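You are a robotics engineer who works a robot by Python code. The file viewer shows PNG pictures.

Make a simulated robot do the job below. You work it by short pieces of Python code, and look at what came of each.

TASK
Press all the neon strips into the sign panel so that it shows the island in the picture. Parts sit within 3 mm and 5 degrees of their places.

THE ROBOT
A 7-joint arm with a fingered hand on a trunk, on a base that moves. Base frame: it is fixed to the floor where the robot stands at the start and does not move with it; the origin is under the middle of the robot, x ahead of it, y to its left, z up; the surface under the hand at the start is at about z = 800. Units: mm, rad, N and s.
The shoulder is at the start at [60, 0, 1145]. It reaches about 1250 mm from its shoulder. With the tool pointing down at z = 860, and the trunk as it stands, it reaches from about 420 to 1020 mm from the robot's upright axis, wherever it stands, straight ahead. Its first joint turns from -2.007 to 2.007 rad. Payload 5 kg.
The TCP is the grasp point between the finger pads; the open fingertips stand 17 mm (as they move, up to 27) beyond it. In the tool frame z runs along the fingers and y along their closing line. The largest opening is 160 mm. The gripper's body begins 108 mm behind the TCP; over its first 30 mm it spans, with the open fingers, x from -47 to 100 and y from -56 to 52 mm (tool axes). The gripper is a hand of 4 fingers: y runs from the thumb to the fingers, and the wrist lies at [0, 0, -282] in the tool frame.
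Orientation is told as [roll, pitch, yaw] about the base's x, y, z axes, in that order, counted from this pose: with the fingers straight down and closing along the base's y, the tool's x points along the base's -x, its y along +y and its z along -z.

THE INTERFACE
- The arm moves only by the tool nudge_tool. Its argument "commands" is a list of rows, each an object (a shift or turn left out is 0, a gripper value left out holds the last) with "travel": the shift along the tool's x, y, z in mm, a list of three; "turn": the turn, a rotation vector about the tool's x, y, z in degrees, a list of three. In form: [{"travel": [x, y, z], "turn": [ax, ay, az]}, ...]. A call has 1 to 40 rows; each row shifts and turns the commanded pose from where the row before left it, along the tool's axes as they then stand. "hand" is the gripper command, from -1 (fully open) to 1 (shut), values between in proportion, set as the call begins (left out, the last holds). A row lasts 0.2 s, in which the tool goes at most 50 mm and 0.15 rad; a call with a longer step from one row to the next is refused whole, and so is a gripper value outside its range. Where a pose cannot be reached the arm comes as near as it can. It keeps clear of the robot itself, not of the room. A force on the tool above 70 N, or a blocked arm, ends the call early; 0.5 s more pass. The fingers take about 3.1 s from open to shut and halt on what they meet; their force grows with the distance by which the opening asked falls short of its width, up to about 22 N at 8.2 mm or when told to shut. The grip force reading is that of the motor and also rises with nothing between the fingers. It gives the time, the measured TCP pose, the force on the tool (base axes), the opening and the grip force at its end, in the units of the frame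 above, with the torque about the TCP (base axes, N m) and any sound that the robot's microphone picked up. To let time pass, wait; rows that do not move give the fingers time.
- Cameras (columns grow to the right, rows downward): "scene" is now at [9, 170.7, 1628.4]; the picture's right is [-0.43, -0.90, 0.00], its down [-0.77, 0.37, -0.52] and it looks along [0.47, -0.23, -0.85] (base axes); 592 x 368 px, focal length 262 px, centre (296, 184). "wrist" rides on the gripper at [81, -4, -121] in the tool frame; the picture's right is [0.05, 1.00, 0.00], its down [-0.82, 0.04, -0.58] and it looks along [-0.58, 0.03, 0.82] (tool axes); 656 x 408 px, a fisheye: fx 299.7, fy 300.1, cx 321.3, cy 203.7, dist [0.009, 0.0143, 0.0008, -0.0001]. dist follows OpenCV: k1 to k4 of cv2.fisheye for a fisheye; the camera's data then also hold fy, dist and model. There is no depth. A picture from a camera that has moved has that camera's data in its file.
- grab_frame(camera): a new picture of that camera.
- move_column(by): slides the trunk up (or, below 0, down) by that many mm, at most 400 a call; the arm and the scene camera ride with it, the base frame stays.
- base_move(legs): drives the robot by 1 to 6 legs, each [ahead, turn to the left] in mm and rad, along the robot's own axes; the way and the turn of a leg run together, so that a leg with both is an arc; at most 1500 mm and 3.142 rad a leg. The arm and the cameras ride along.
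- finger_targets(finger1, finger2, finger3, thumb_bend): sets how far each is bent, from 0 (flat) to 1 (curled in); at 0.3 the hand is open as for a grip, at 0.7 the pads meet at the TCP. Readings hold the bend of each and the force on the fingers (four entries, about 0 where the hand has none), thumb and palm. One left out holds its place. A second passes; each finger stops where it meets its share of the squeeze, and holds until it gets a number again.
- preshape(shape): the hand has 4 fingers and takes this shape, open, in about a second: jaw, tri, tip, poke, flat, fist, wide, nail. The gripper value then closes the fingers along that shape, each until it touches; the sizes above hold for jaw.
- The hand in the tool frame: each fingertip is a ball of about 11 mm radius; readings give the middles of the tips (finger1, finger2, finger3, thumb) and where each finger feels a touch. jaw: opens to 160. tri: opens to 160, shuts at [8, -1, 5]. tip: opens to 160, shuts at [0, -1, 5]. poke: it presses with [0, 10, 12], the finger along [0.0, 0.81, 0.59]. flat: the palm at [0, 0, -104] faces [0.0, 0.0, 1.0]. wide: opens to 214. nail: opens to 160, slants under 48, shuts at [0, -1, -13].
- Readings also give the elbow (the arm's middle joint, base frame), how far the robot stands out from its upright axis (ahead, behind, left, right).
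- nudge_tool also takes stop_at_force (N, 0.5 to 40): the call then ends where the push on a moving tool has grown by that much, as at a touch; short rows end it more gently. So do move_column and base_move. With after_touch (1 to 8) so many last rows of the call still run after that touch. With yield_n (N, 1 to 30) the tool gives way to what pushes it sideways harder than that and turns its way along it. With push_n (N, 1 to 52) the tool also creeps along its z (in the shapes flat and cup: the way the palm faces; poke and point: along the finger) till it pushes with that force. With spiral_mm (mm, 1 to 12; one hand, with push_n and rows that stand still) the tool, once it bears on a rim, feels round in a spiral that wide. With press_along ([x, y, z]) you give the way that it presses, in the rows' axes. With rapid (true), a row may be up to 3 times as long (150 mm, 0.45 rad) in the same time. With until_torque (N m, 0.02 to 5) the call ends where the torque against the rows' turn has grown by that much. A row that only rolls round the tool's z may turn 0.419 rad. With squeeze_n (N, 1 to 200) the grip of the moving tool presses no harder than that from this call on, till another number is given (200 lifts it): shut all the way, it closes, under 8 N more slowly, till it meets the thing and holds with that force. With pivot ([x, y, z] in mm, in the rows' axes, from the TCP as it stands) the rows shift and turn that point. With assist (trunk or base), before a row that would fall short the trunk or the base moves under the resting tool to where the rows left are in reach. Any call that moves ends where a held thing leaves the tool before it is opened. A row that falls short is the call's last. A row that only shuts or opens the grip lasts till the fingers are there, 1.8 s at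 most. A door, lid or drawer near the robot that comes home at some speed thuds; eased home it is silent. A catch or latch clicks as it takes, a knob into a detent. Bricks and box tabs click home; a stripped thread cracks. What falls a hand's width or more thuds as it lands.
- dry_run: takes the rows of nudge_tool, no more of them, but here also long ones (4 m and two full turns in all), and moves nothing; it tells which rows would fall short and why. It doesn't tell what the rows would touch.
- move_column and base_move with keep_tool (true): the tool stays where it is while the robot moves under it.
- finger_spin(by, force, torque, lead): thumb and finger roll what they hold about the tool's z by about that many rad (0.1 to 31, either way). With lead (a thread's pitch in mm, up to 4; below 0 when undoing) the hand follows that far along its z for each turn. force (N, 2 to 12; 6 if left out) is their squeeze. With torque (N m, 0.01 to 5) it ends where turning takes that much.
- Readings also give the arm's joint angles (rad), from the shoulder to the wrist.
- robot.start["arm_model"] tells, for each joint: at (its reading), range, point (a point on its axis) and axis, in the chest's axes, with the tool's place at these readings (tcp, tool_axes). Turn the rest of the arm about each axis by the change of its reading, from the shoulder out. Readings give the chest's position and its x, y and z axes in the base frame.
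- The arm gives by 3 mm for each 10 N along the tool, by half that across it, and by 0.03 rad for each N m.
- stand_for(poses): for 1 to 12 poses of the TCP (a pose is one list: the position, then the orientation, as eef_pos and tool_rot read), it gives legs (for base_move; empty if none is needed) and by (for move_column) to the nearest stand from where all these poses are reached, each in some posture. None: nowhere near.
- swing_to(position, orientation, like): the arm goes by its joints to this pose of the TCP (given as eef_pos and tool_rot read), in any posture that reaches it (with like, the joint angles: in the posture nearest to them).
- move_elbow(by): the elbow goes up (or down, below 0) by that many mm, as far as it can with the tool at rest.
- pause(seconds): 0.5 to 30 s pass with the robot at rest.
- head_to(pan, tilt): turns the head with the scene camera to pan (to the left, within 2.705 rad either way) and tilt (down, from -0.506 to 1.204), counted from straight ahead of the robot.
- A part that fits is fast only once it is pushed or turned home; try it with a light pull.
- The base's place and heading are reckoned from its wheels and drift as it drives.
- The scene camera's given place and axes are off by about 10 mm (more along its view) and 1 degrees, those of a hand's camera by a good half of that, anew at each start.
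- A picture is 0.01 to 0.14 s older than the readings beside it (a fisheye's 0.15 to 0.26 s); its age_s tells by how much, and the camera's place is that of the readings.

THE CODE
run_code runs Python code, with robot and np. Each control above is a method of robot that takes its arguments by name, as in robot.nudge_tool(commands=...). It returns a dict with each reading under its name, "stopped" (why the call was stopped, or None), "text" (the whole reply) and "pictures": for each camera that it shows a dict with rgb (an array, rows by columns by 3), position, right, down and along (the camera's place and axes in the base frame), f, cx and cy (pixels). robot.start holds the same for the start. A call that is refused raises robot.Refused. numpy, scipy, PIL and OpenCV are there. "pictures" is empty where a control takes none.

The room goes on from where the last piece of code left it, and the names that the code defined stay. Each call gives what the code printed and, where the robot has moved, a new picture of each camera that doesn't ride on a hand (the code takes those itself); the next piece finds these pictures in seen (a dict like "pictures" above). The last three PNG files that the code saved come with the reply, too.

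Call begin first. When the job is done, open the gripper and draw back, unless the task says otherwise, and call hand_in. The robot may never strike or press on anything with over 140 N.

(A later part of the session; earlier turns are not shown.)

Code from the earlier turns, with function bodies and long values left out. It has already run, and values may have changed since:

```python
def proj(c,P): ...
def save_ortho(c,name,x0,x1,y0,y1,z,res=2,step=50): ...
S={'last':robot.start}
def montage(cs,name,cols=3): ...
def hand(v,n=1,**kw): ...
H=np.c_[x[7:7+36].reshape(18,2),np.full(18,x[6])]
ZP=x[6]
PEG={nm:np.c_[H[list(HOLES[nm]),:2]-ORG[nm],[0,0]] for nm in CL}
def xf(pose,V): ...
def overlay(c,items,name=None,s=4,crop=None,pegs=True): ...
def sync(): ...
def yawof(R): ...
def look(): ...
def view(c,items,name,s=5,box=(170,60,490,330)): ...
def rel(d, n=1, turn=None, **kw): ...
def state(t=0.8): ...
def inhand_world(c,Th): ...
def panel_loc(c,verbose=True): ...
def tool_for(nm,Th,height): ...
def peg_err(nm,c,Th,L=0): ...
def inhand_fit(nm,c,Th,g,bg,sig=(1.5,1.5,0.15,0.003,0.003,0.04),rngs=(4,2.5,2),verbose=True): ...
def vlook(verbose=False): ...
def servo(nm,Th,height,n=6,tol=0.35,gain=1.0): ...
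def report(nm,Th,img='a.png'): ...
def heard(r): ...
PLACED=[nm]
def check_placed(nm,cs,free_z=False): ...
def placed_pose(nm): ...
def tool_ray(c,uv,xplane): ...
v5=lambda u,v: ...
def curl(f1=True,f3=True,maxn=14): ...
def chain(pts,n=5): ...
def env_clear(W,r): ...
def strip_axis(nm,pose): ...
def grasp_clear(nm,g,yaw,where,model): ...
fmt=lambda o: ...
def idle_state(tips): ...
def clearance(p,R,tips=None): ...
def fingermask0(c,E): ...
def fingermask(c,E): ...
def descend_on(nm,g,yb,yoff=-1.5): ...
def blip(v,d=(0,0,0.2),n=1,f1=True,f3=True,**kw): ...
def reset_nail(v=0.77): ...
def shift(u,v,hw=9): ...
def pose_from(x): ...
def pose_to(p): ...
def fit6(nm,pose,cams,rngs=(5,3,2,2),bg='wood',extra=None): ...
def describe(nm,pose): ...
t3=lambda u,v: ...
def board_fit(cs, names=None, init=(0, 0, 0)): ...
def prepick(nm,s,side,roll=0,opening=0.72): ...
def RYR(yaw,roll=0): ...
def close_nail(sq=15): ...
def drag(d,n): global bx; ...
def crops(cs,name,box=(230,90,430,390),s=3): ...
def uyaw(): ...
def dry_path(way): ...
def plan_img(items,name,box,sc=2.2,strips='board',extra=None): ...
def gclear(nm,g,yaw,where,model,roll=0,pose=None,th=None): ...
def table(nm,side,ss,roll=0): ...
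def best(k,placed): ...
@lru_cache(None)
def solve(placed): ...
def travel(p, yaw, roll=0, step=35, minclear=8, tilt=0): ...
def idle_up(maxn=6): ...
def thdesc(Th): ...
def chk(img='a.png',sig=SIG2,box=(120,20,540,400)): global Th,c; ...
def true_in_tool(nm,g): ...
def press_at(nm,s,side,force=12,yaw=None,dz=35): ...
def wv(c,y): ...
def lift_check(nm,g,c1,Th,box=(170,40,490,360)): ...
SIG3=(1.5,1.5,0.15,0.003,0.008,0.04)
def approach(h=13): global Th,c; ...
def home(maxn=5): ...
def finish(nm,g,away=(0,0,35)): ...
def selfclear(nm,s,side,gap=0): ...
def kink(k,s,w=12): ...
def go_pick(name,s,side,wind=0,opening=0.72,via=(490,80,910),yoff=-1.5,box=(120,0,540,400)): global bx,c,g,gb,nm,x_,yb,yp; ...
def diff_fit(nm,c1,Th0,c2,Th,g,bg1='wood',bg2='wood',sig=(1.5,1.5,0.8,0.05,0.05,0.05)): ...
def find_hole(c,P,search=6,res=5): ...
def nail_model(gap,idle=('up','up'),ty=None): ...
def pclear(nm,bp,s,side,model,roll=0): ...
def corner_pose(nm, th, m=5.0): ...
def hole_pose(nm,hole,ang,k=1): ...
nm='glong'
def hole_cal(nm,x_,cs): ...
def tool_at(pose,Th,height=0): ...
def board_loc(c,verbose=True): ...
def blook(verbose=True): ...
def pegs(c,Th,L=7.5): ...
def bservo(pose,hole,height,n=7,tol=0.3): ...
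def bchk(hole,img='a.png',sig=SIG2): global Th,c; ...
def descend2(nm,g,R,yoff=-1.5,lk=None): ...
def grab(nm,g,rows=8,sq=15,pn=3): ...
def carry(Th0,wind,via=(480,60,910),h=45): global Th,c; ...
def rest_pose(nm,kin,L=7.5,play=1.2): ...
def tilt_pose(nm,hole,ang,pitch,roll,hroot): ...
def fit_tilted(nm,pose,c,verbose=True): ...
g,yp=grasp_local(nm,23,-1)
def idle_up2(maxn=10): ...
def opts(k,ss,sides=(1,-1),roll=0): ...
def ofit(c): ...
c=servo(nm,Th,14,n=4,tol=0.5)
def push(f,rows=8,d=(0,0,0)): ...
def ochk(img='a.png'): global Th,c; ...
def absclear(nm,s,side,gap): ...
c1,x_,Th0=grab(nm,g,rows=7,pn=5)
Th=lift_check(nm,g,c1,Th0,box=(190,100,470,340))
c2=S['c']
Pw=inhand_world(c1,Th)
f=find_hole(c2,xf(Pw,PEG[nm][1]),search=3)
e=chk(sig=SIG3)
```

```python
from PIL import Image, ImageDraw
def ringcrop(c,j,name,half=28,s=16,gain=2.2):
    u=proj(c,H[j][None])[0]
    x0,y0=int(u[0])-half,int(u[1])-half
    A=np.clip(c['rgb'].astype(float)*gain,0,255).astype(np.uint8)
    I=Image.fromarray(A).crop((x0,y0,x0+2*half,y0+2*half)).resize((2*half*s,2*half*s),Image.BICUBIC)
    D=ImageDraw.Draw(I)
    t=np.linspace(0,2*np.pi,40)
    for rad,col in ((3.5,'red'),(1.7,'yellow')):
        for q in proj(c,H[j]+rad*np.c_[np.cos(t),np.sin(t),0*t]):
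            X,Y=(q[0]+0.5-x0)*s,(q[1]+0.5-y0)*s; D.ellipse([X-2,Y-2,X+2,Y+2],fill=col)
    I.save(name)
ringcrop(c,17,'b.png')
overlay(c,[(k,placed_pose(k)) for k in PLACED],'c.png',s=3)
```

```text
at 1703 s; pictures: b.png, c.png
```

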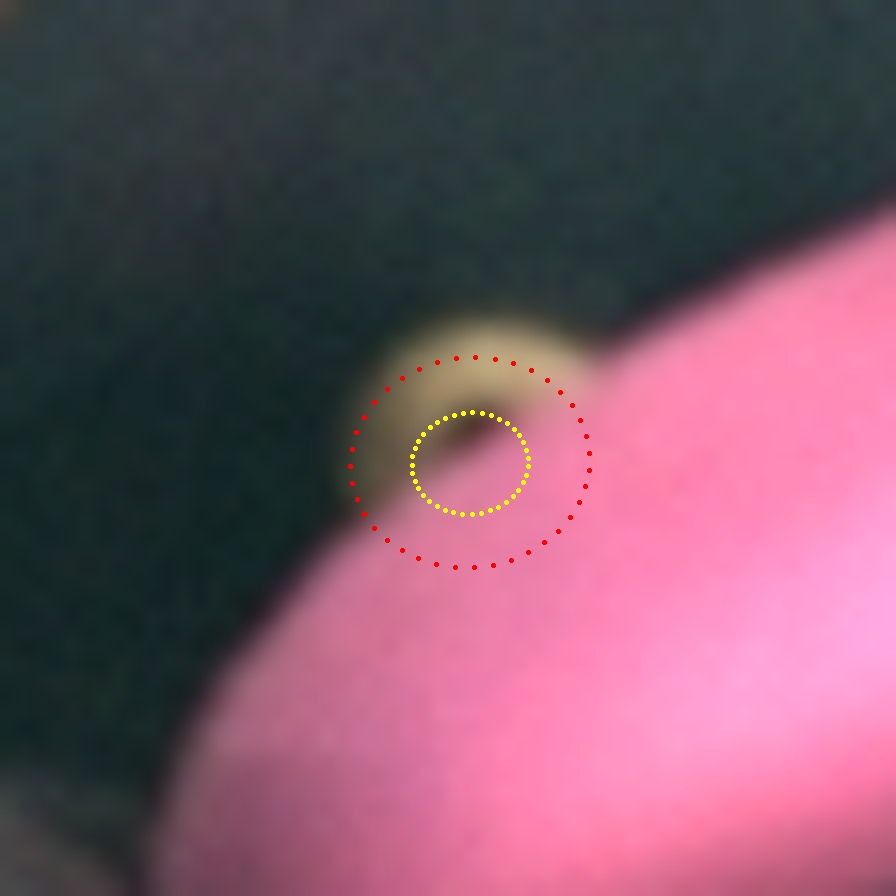

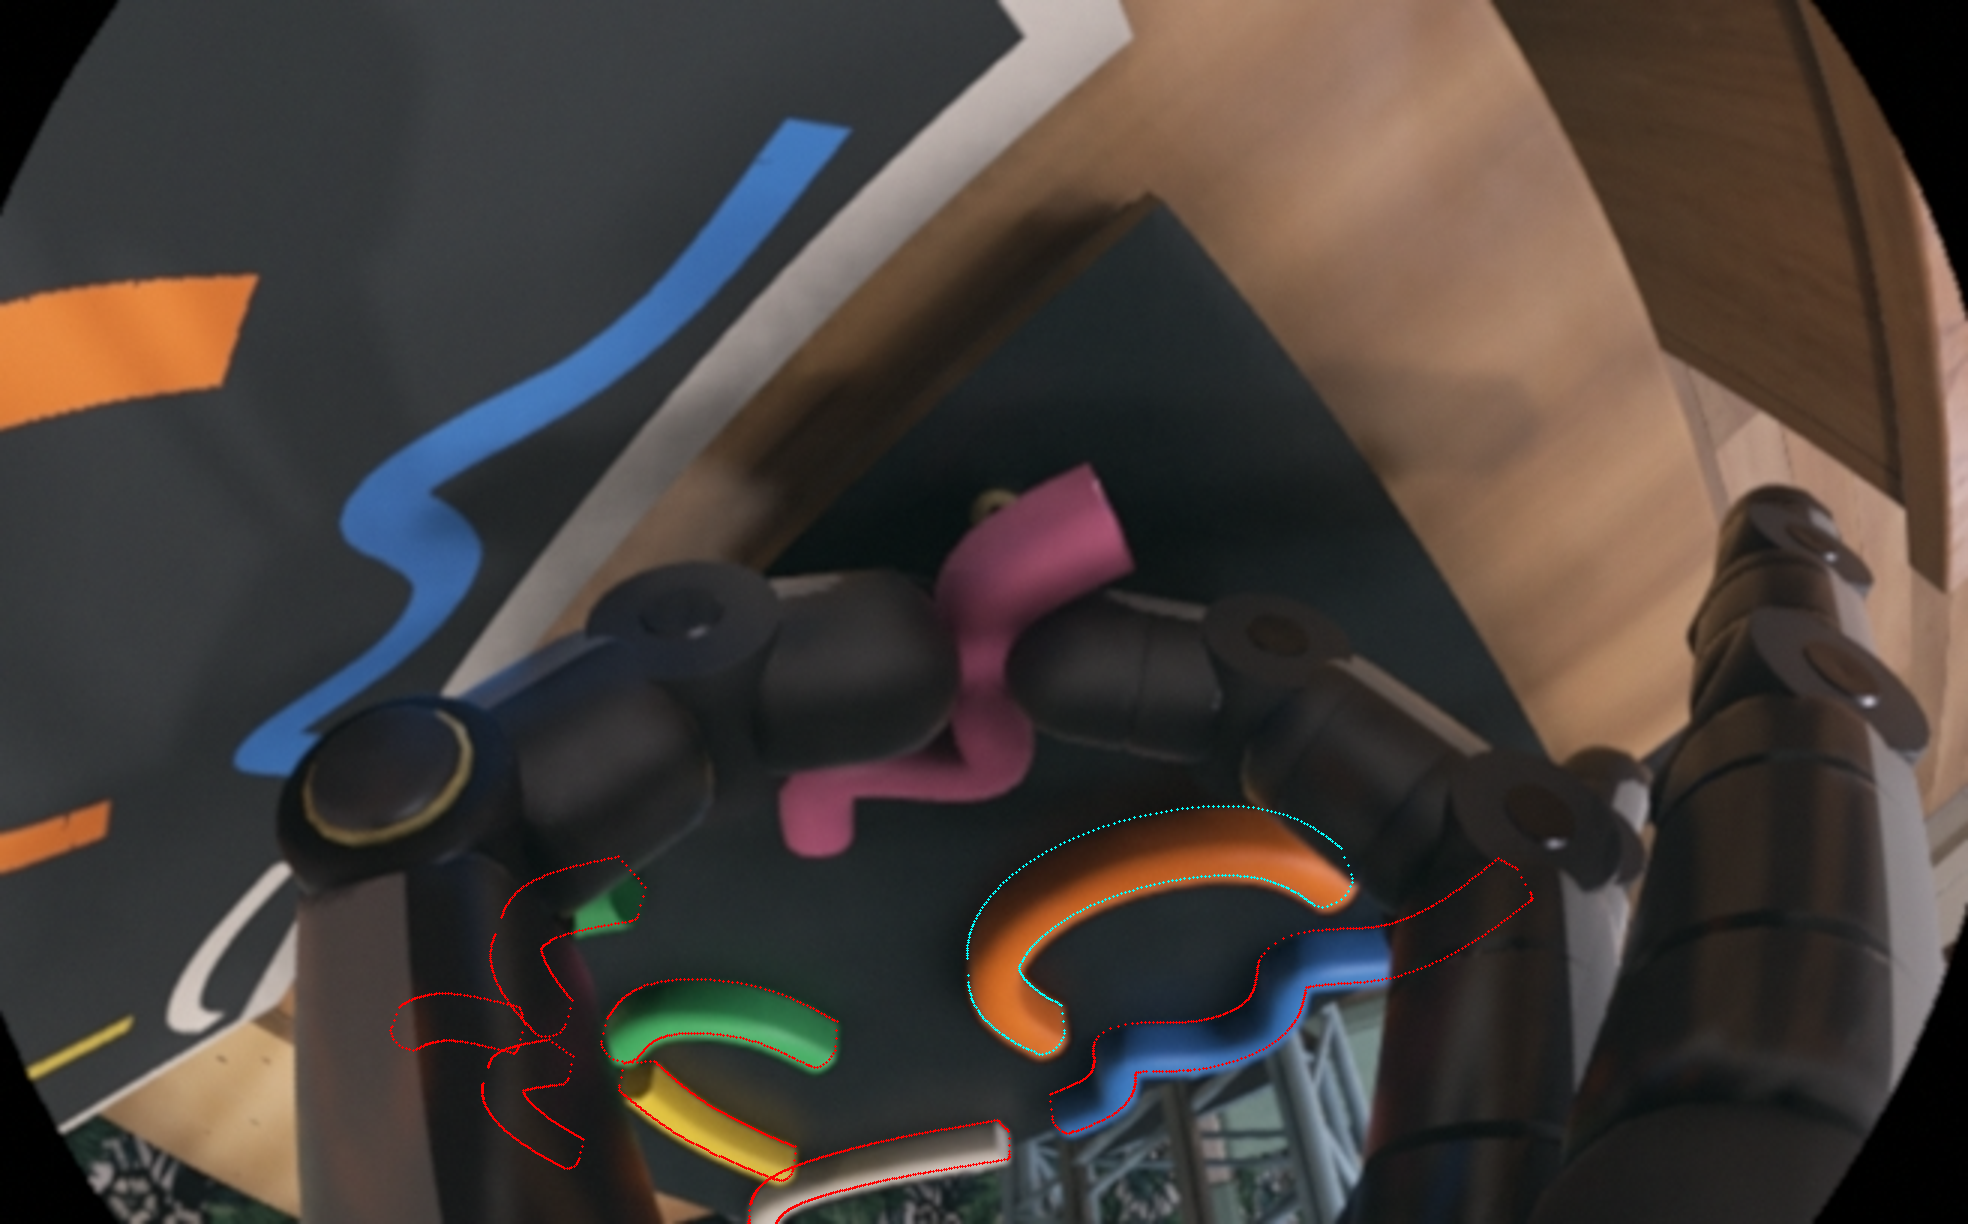

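```python
sync()
d=c['R']@np.array([0.9,0.9,0]); d[2]=0; d[:2]-=e[:,:2].mean(0); print(d)
OFF=c['R']@np.array([0.9,0.9,0])
r=rel(d,2)
F,h_=push(3,7); e=chk(sig=SIG3); print('want err',OFF)
```

```text
[-0.38 -1.28  0.  ]
  pos [562.8, -373.2, 830.8] F [-0.2, 0.6, 0.4] T [0.0, -0.03, 0.01] gap 131.6 gf 9.9 ff [0.1, 9.7, 0.0, 0.0, 9.9, 0.0] tips [[30.1, 127.5, -17.7], [0.3, 11.8, -11.8], [-29.7, 121.7, -12.2], [0.4, -16.9, -14.5]]
  push 3 None mean [0.18, 0.31, 0.01] []
no rings
  in hand: n 98 mad 0.31 shift [ 0.01 -0.07 -0.06] turn [ 0.04 -0.34 -0.24] grow 0.75
  strip up in tool [ 0.   -0.03  1.  ] g [-0.39 -2.46 -0.81]
  peg err [ 0.71 -0.36  0.81 -0.34] h [7.19 7.41] tcp [ 562.15 -372.64  831.13]
want err [-0.04 -1.27  0.03]
at 1707 s; pictures: scene, a.png
```

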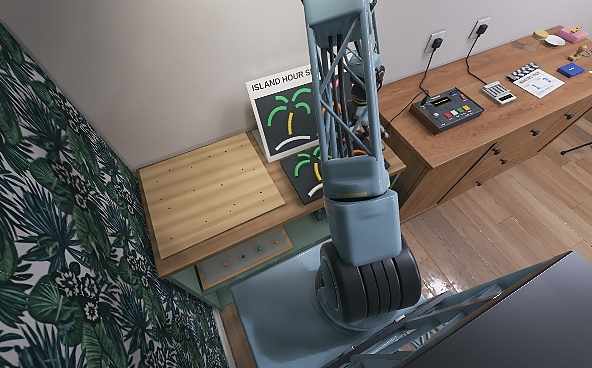

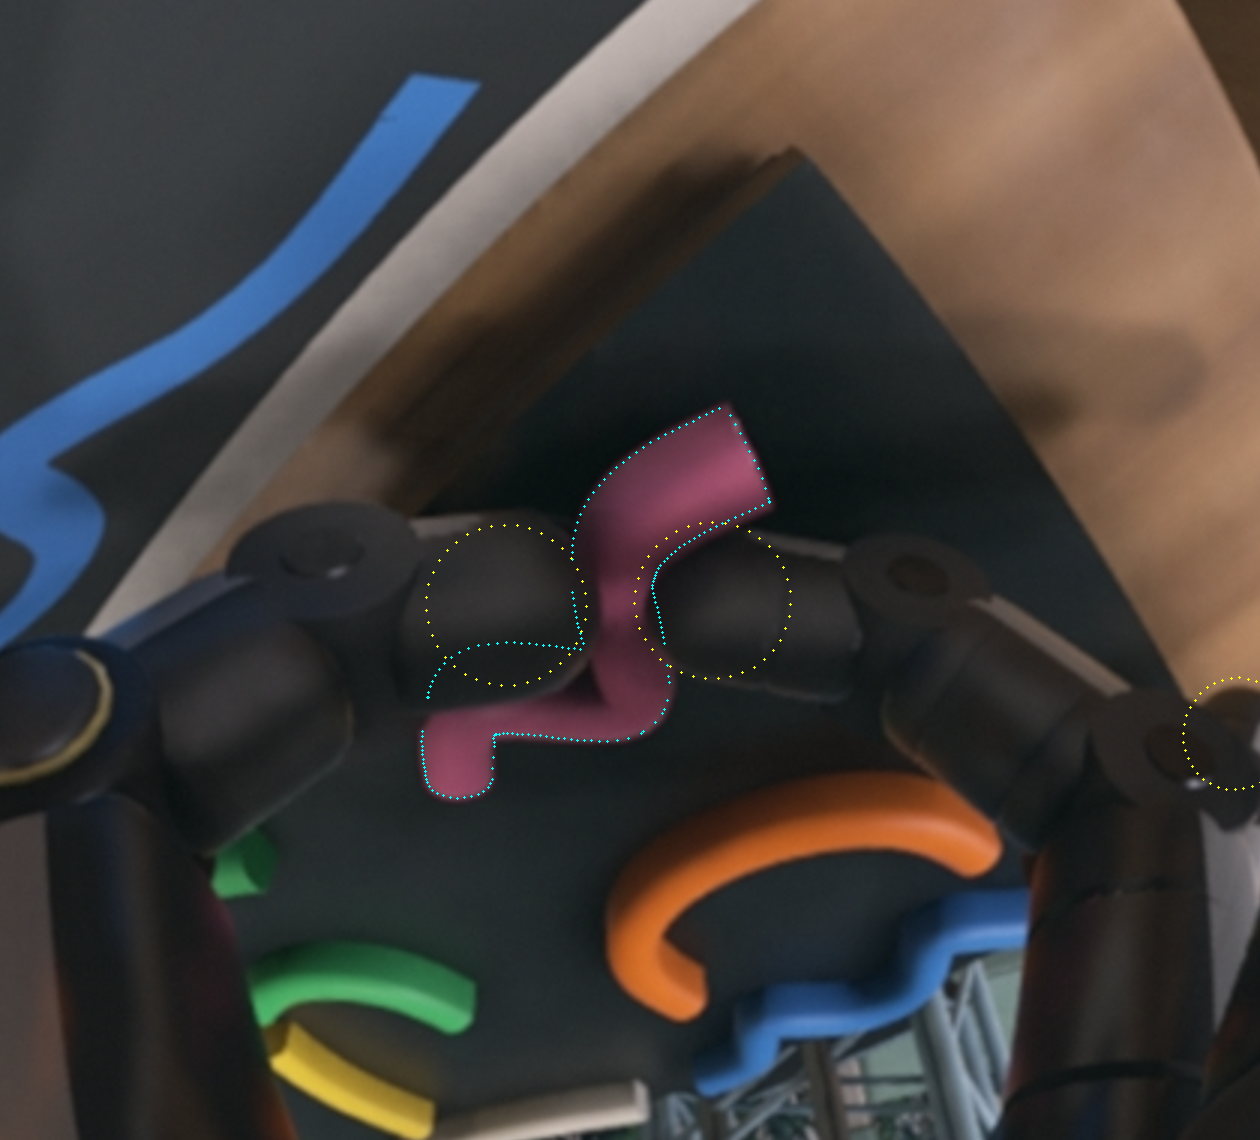

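```python
F,h_=push(3,5,np.r_[(OFF[:2]-e[:,:2].mean(0))*0.5,0]); e=chk(sig=SIG3)
```

```text
pos [562.9, -373.2, 830.2] F [-0.4, 0.5, 2.8] T [0.0, -0.02, 0.07] gap 131.6 gf 11.3 ff [0.1, 10.8, 0.0, 0.1, 10.8, 0.0] tips [[30.1, 127.5, -17.7], [0.3, 11.8, -11.8], [-29.7, 121.7, -12.2], [0.4, -16.9, -14.5]]
  push 3 None mean [-0.68, -0.13, 2.61] []
no rings
  in hand: n 94 mad 0.32 shift [-0.11  0.14 -0.06] turn [ 0.07 -0.37  0.03] grow 0.90
  strip up in tool [-0.   -0.03  1.  ] g [-0.56 -2.32 -0.87]
  peg err [ 0.98 -0.67  1.13 -0.65] h [6.43 6.45] tcp [ 562.69 -373.02  830.16]
at 1710 s; pictures: scene, a.png
```

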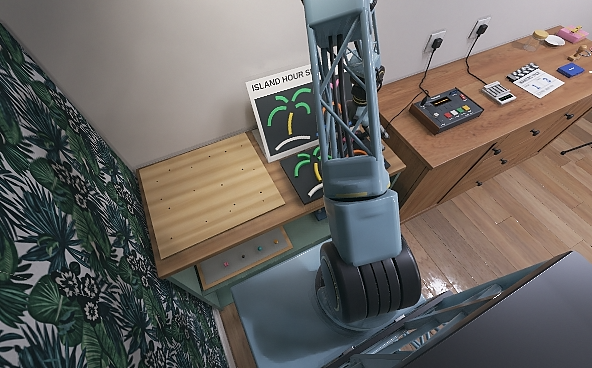

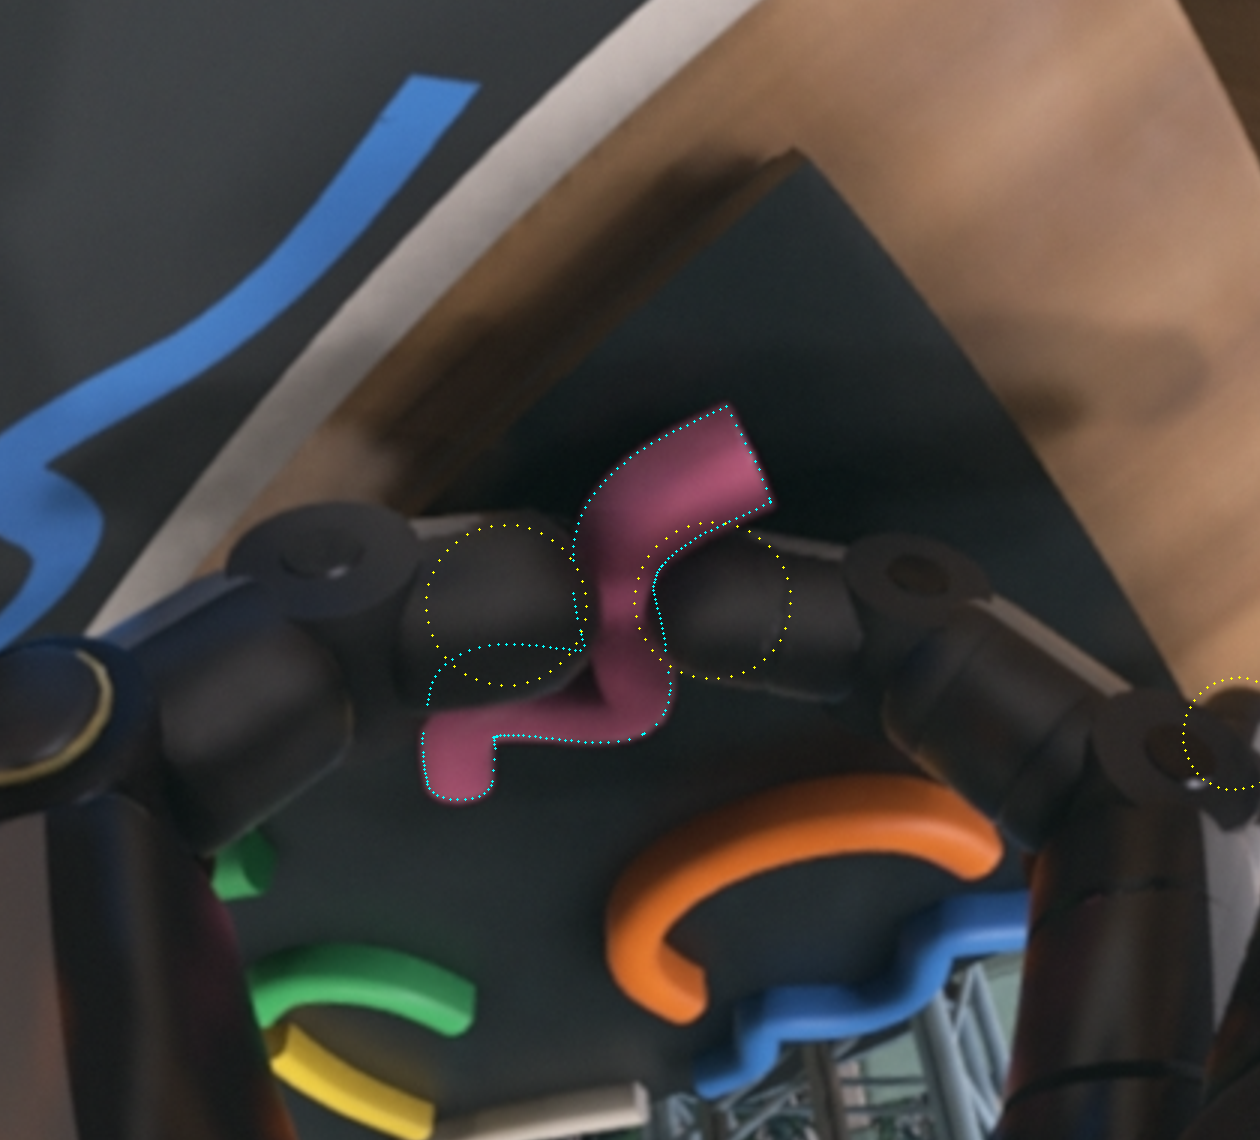

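```python
F,h_=push(2.5,6,np.r_[-1.2,-0.4,0]); e=chk(sig=SIG3)
```

```text
pos [561.2, -373.0, 829.1] F [0.3, 1.2, 2.7] T [0.0, -0.01, 0.02] gap 131.6 gf 11.1 ff [0.0, 10.2, 0.0, 0.0, 11.7, 0.1] tips [[30.1, 127.5, -17.7], [0.3, 11.8, -11.8], [-29.7, 121.7, -12.2], [0.4, -16.9, -14.5]]
  push 2.5 None mean [0.5, 1.3, 2.1] []
no rings
  in hand: n 96 mad 0.25 shift [ 0.28 -0.06 -0.05] turn [ 0.05 -0.34  0.1 ] grow 0.52
  strip up in tool [-0.01 -0.03  1.  ] g [-0.32 -2.39 -0.92]
  peg err [-0.85 -0.39 -0.85 -0.39] h [4.93 4.68] tcp [ 560.56 -372.67  828.41]
at 1713 s; pictures: scene, a.png
```

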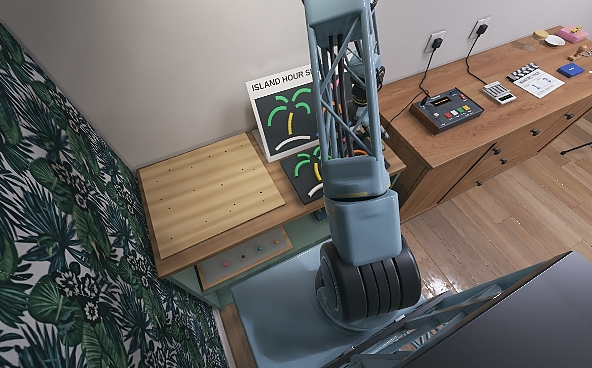

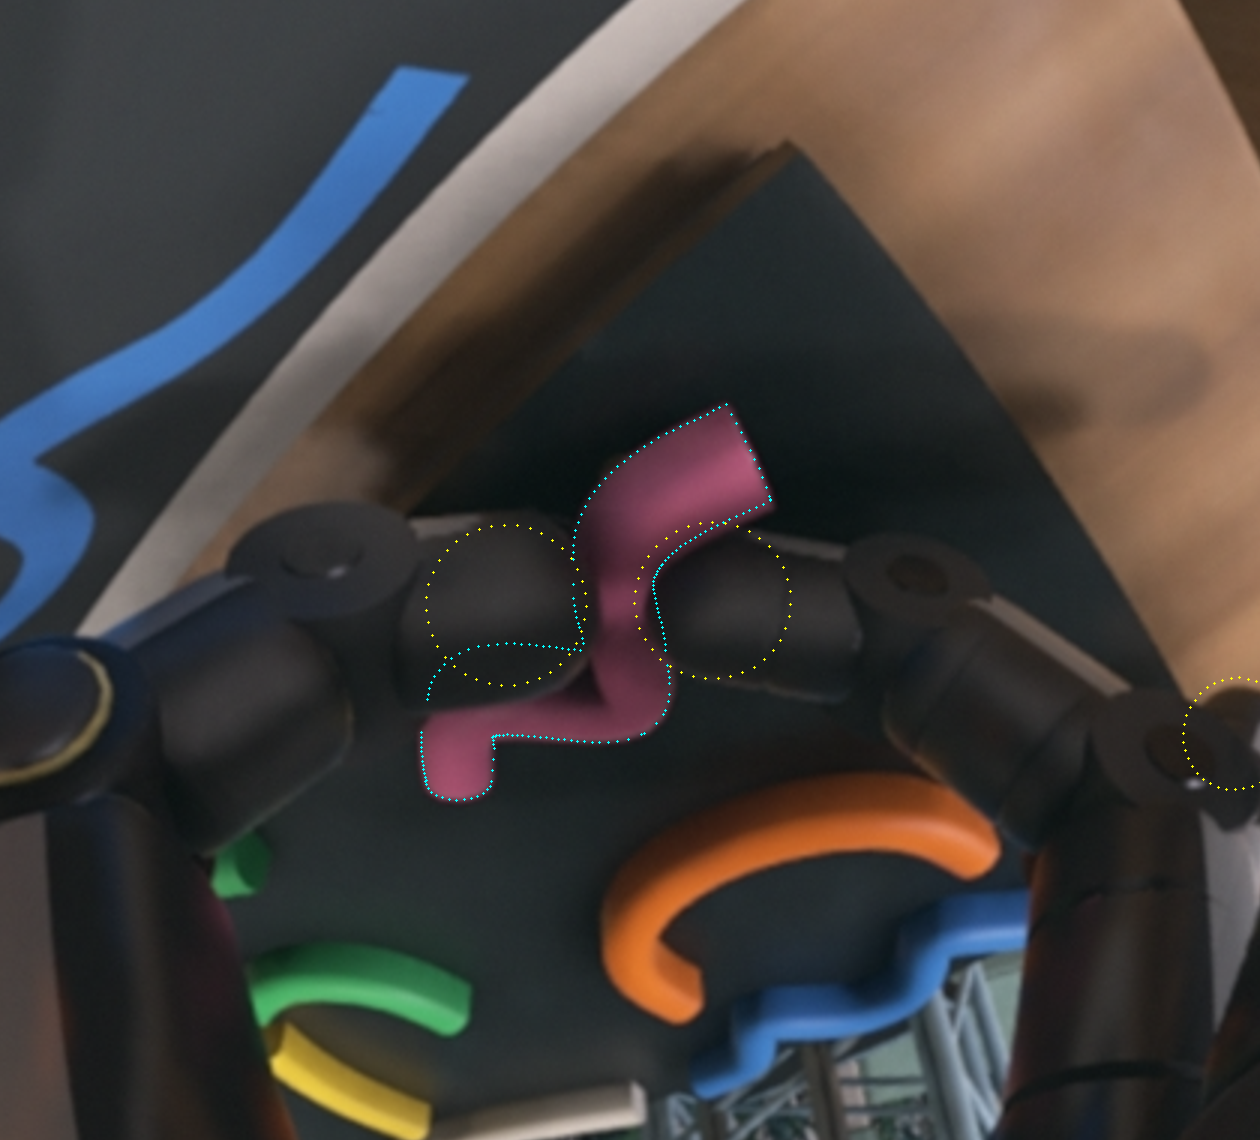

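```python
F,h_=push(3,6,np.r_[0.25,0.45,0]); e=chk(None,SIG3)
snap=bool(h_) or home(3)
print('snap',snap); e=chk(sig=SIG3)
```

```text
pos [561.2, -372.9, 829.0] F [0.1, -0.1, 2.3] T [0.01, -0.03, 0.0] gap 131.6 gf 11.0 ff [0.1, 10.5, 0.0, 0.0, 11.8, 0.0] tips [[30.1, 127.5, -17.7], [0.3, 11.8, -11.8], [-29.7, 121.7, -12.2], [0.4, -16.9, -14.5]]
  push 3 None mean [0.69, 1.49, 3.06] []
no rings
  in hand: n 98 mad 0.29 shift [ 0.06  0.05 -0.04] turn [ 0.04 -0.1   0.06] grow 0.49
  strip up in tool [-0.01 -0.03  1.  ] g [-0.28 -2.34 -0.96]
  peg err [-0.81 -0.36 -0.87 -0.37] h [4.87 4.55] tcp [ 560.56 -372.58  828.25]
  pos [561.2, -372.7, 828.7] F [0.3, 1.0, 3.4] T [0.0, -0.03, 0.01] gap 131.6 gf 11.3 ff [0.0, 10.8, 0.1, 0.0, 11.9, 0.0] tips [[30.1, 127.5, -17.7], [0.3, 11.8, -11.8], [-29.7, 121.7, -12.2], [0.4, -16.9, -14.5]]
  push 4 None mean [-0.15, 1.14, 3.43] []
no rings
  in hand: n 102 mad 0.26 shift [-0.    0.03 -0.03] turn [ 0.05 -0.06 -0.12] grow 0.47
  strip up in tool [-0.01 -0.03  1.  ] g [-0.29 -2.31 -1.  ]
  peg err [-0.91 -0.18 -0.87 -0.18] h [4.69 4.32] tcp [ 560.56 -372.4   827.99]
  pos [561.0, -373.9, 828.2] F [-2.3, 2.6, 6.4] T [0.0, -0.03, 0.0] gap 131.6 gf 12.4 ff [0.0, 12.8, 0.0, 0.0, 12.5, 0.0] tips [[30.1, 127.5, -17.7], [0.3, 11.8, -11.8], [-29.7, 121.7, -12.2], [0.4, -16.9, -14.5]]
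  push 7 None mean [-2.68, 2.32, 6.42] []
no rings
  in hand: n 98 mad 0.23 shift [-0.21  0.04 -0.04] turn [ 0.03 -0.11  0.01] grow 0.51
  strip up in tool [-0.01 -0.03  1.  ] g [-0.51 -2.28 -1.04]
  peg err [-1.35 -0.83 -1.31 -0.82] h [5.27 4.84] tcp [ 560.32 -373.2   828.5 ]
  pos [559.1, -372.4, 827.3] F [-0.9, 1.8, 7.6] T [0.0, -0.02, 0.01] gap 131.7 gf 13.4 ff [0.0, 12.9, 0.0, 0.0, 13.5, 0.0] tips [[30.1, 127.5, -17.7], [0.3, 11.8, -11.8], [-29.7, 121.7, -12.2], [0.4, -16.9, -14.5]]
  push 7 None mean [-0.79, 1.49, 7.32] []
no rings
  in hand: n 97 mad 0.24 shift [-0.01 -0.   -0.04] turn [ 0.04 -0.07  0.02] grow 0.41
  strip up in tool [-0.01 -0.03  1.  ] g [-0.54 -2.28 -1.08]
  peg err [-2.63 -0.   -2.56  0.01] h [3.88 3.44] tcp [ 559.06 -372.4   827.06]
  pos [560.4, -371.0, 821.6] F [-1.3, 1.5, 10.8] T [-0.04, 0.01, -0.05] gap 131.8 gf 16.0 ff [0.0, 15.1, 0.0, 0.0, 16.0, 0.0] tips [[30.1, 127.5, -17.7], [-0.3, 11.8, -12.5], [-29.7, 121.7, -12.2], [0.4, -16.9, -14.5]]
  push 10 None mean [-0.74, 1.32, 10.8] ['heard: snap']
no rings
  in hand: n 91 mad 0.44 shift [-0.76 -0.43 -0.07] turn [-0.01 -0.38  0.27] grow 1.17
  strip up in tool [-0.02 -0.03  1.  ] g [-1.35 -2.71 -1.15]
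  peg err [-1.43  1.78 -1.67  1.75] h [-0.75 -1.5 ] tcp [ 560.31 -371.56  822.14]
snap True
no rings
  in hand: n 98 mad 0.36 shift [ 0.06  0.04 -0.05] turn [-0.02 -0.21 -0.06] grow 1.11
  strip up in tool [-0.03 -0.03  1.  ] g [-1.32 -2.67 -1.2 ]
  peg err [-1.49  1.74 -1.7   1.72] h [-0.62 -1.49] tcp [ 560.31 -371.56  822.14]
at 1731 s; pictures: scene, a.png
```

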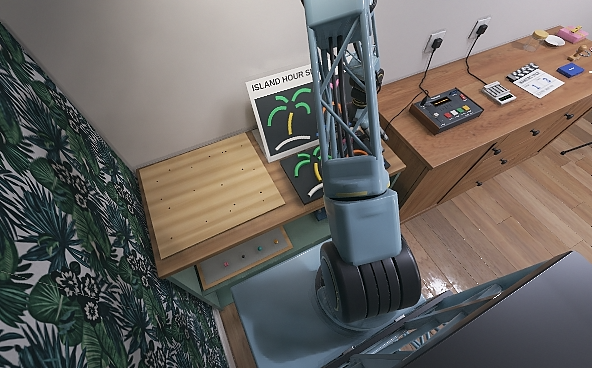

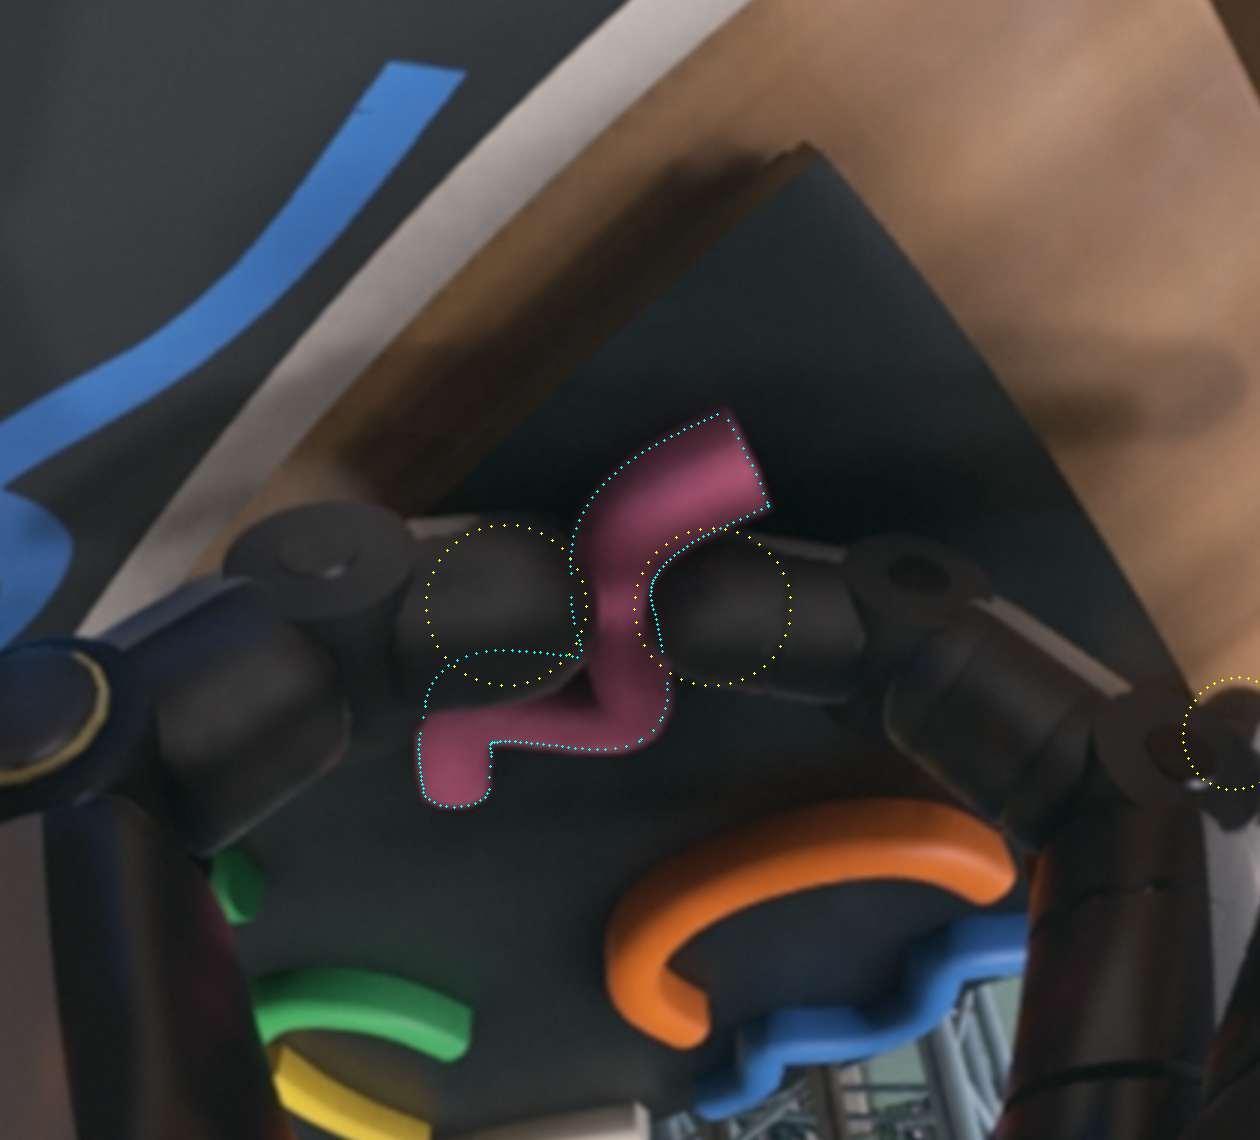

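```python
finish(nm,g,away=(-30,10,45))
```

```text
pos [560.4, -371.0, 821.5] F [-1.4, 0.8, 10.6] T [0.01, 0.05, -0.02] gap 131.8 gf 15.4 ff [0.0, 15.2, 0.1, 0.0, 16.1, 0.0] tips [[30.1, 127.5, -17.7], [-0.3, 11.8, -12.5], [-29.7, 121.7, -12.2], [0.4, -16.9, -14.5]]
  push 11 None mean [-0.5, 0.7, 10.66] []
   pull [-0.58, 0.8, 8.38] []   pull [-0.42, 0.97, 8.98] []   pull [-0.28, 0.57, 6.29] []   pull [0.28, 1.99, 3.6] []   pull [0.86, 1.09, 1.5] []   pull [0.16, 0.53, -0.95] []   pull [-0.46, 0.58, -2.12] []
no rings
  strip in tool [ 0.74 -2.4  -1.57]
  pos [560.7, -371.2, 822.8] F [0.5, -0.1, 0.8] T [0.01, 0.01, -0.03] gap 22.8 gf 0.0 ff [0.0, 0.0, 0.0, 0.1, 0.9, 0.0] tips [[30.7, 122.7, -12.0], [0.5, 22.6, -12.0], [-30.2, 123.9, -14.2], [-0.4, -23.8, -13.4]]
no rings
gsmall not seen
white offset [-2.38  2.72] dz 0.00 turn -0.04 n [234]
yellow offset [-1.6   0.72] dz 0.00 turn 0.07 n [179]
blue offset [-2.51  0.97] dz 0.00 turn -0.18 n [225]
glong not seen
gmid not seen
gcurl offset [-2.48  2.63] dz 0.00 turn 2.19 n [59]
orange offset [-1.55  0.51] dz 0.00 turn 0.04 n [232]
pink offset [-1.56  0.79] dz 0.00 turn -0.49 n [198]
at 1749 s; pictures: scene, a.png
```

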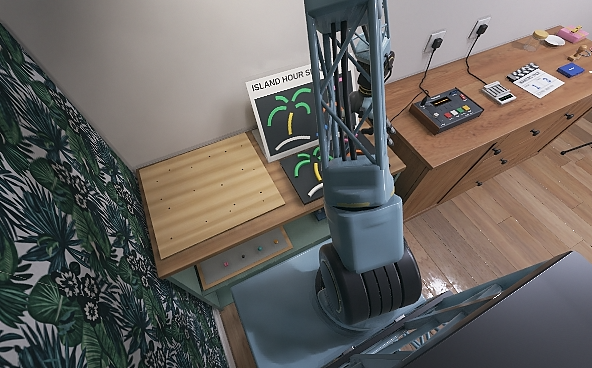

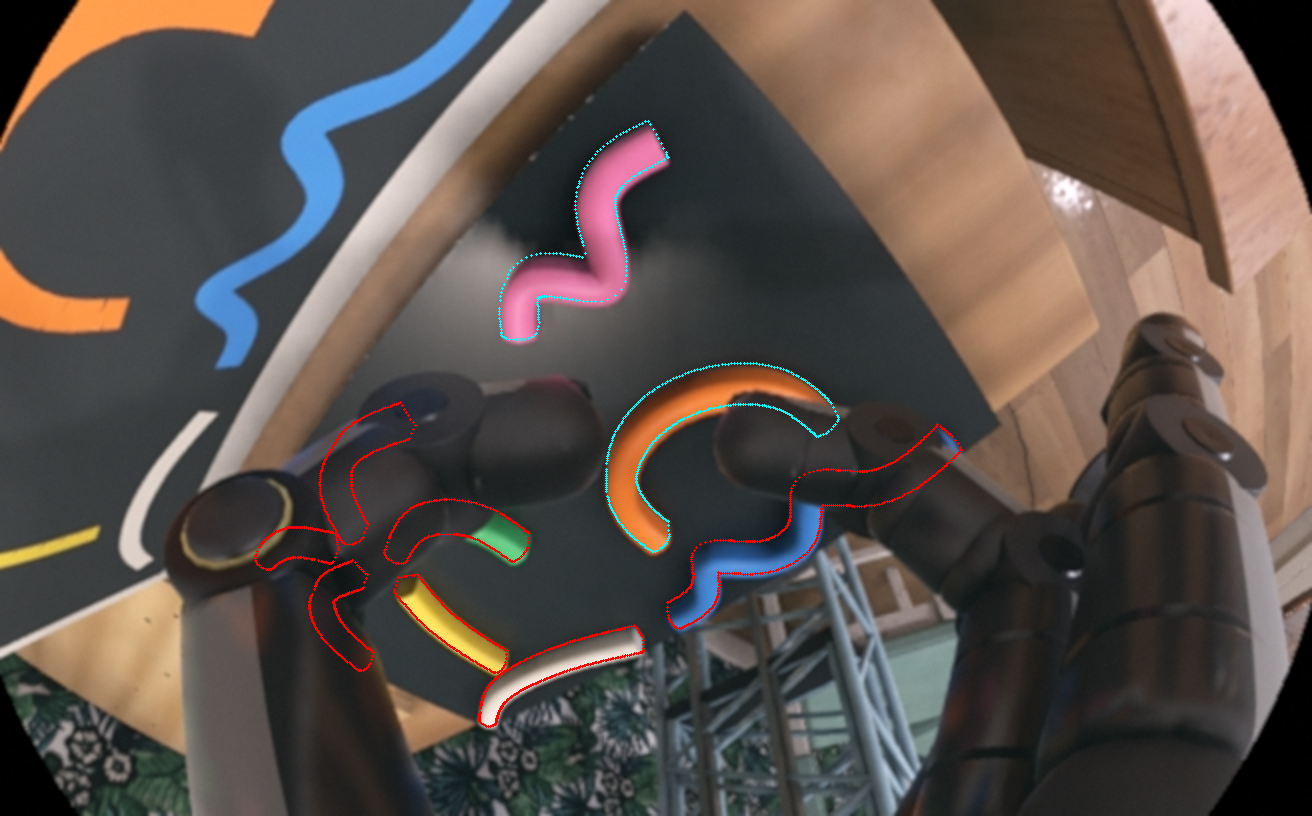

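```python
print(uyaw(), S['last']['joint angles'], S['last']['eef_pos'])
```

```text
-227.02749853494163 [0.173, 0.661, -0.592, 1.993, 0.555, 0.649, 1.272] [531.8, -361.9, 893.7]
at 1749 s; pictures: none, as the robot has not moved
```

```python
sync()
r=travel([470,-300,990],uyaw())
r=hand(-1,3)
r=travel([490,-245,990],0)
c1=look(); Image.fromarray(c1['rgb']).resize((656*2,408*2),Image.BICUBIC).save('a.png')
print(r['contact_force'])
```

```text
at [472.0, -299.8, 990.4] uyaw -227.2 q [-0.003, 0.393, -0.738, 2.173, 0.4, 0.712, 1.389] None
at [490.3, -245.7, 990.5] uyaw 0.1 q [0.642, 0.286, 0.141, 2.206, -0.068, 0.654, -2.025] None
[-0.6, -0.6, 0.0]
at 1762 s; pictures: scene, a.png
```

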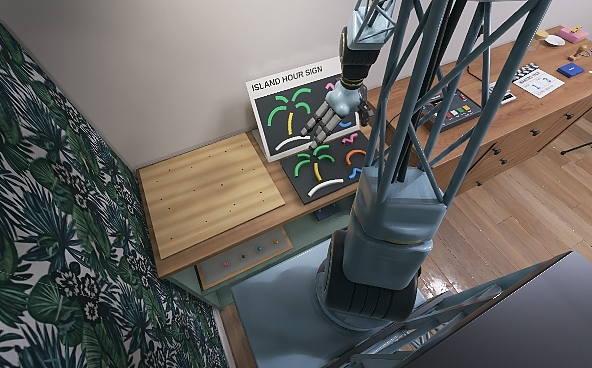

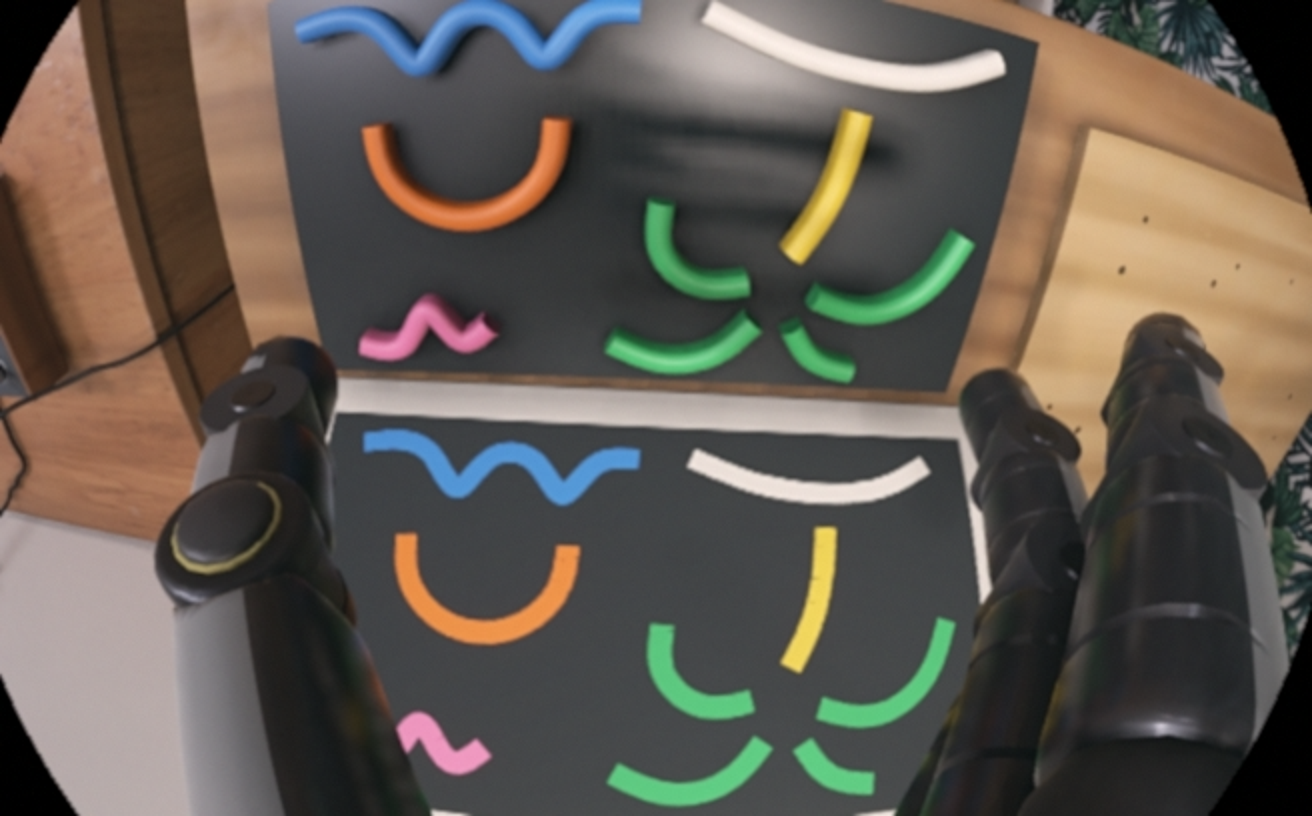

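```python
cs=[c1]
for p in ([430,-330,960],[430,-150,960],[380,-240,960]):
    r=travel(p,0); cs.append(look())
montage(cs,'a.png',cols=2)
for k in PLACED:
    try: check_placed(k,cs); check_placed(k,cs,free_z=True)
    except Exception as ex: print(k,'not seen',ex)
save_ortho(cs[3],'b.png',360,620,-460,-30,ZP+8,res=3)
```

```text
at [428.3, -329.2, 960.3] uyaw -0.1 q [0.82, 0.337, 0.103, 2.224, -0.059, 0.586, -2.241] None
at [429.5, -152.0, 960.6] uyaw -0.2 q [0.55, 0.201, 0.176, 2.443, -0.084, 0.503, -1.871] None
at [380.9, -240.3, 959.0] uyaw 0.0 q [0.759, 0.201, 0.124, 2.443, -0.047, 0.492, -2.168] None
gsmall offset [ 1.01 -0.  ] dz 0.00 turn -0.34 n [132, 81, 123, 117]
gsmall offset [1.37 0.13] dz -0.57 turn -0.25 n [126, 82, 124, 118]
white offset [0.37 0.49] dz 0.00 turn 0.16 n [174, 311, 277, 255]
white offset [0.55 0.71] dz -0.78 turn 0.19 n [172, 310, 277, 266]
yellow offset [ 0.5  -0.06] dz 0.00 turn 0.02 n [184, 154, 188, 178]
yellow offset [0.71 0.01] dz -0.39 turn 0.00 n [183, 152, 185, 179]
blue offset [ 0.08 -0.66] dz 0.00 turn 0.07 n [285, 383, 335, 376]
blue offset [ 0.1  -0.69] dz -0.13 turn 0.07 n [284, 382, 331, 377]
glong offset [0.68 0.12] dz 0.00 turn 0.02 n [229, 88, 224, 223]
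glong offset [1.25 0.61] dz -0.99 turn 0.12 n [225, 89, 224, 223]
gmid offset [ 0.89 -0.49] dz 0.00 turn 0.02 n [187, 192, 204, 188]
gmid offset [ 2.16 -0.61] dz -1.61 turn -0.58 n [189, 194, 207, 186]
gcurl offset [ 0.76 -0.36] dz 0.00 turn -0.39 n [171, 174, 165, 179]
gcurl offset [ 0.83 -0.34] dz -0.11 turn -0.35 n [169, 172, 164, 180]
orange offset [ 0.59 -0.79] dz 0.00 turn -0.14 n [285, 306, 218, 307]
orange offset [ 0.84 -0.91] dz -0.51 turn -0.17 n [285, 307, 215, 308]
pink offset [ 0.27 -1.11] dz 0.00 turn -0.15 n [197, 218, 209]
pink offset [ 0.47 -1.22] dz -0.27 turn -0.14 n [195, 218, 211]
at 1768 s; pictures: scene, a.png, b.png
```

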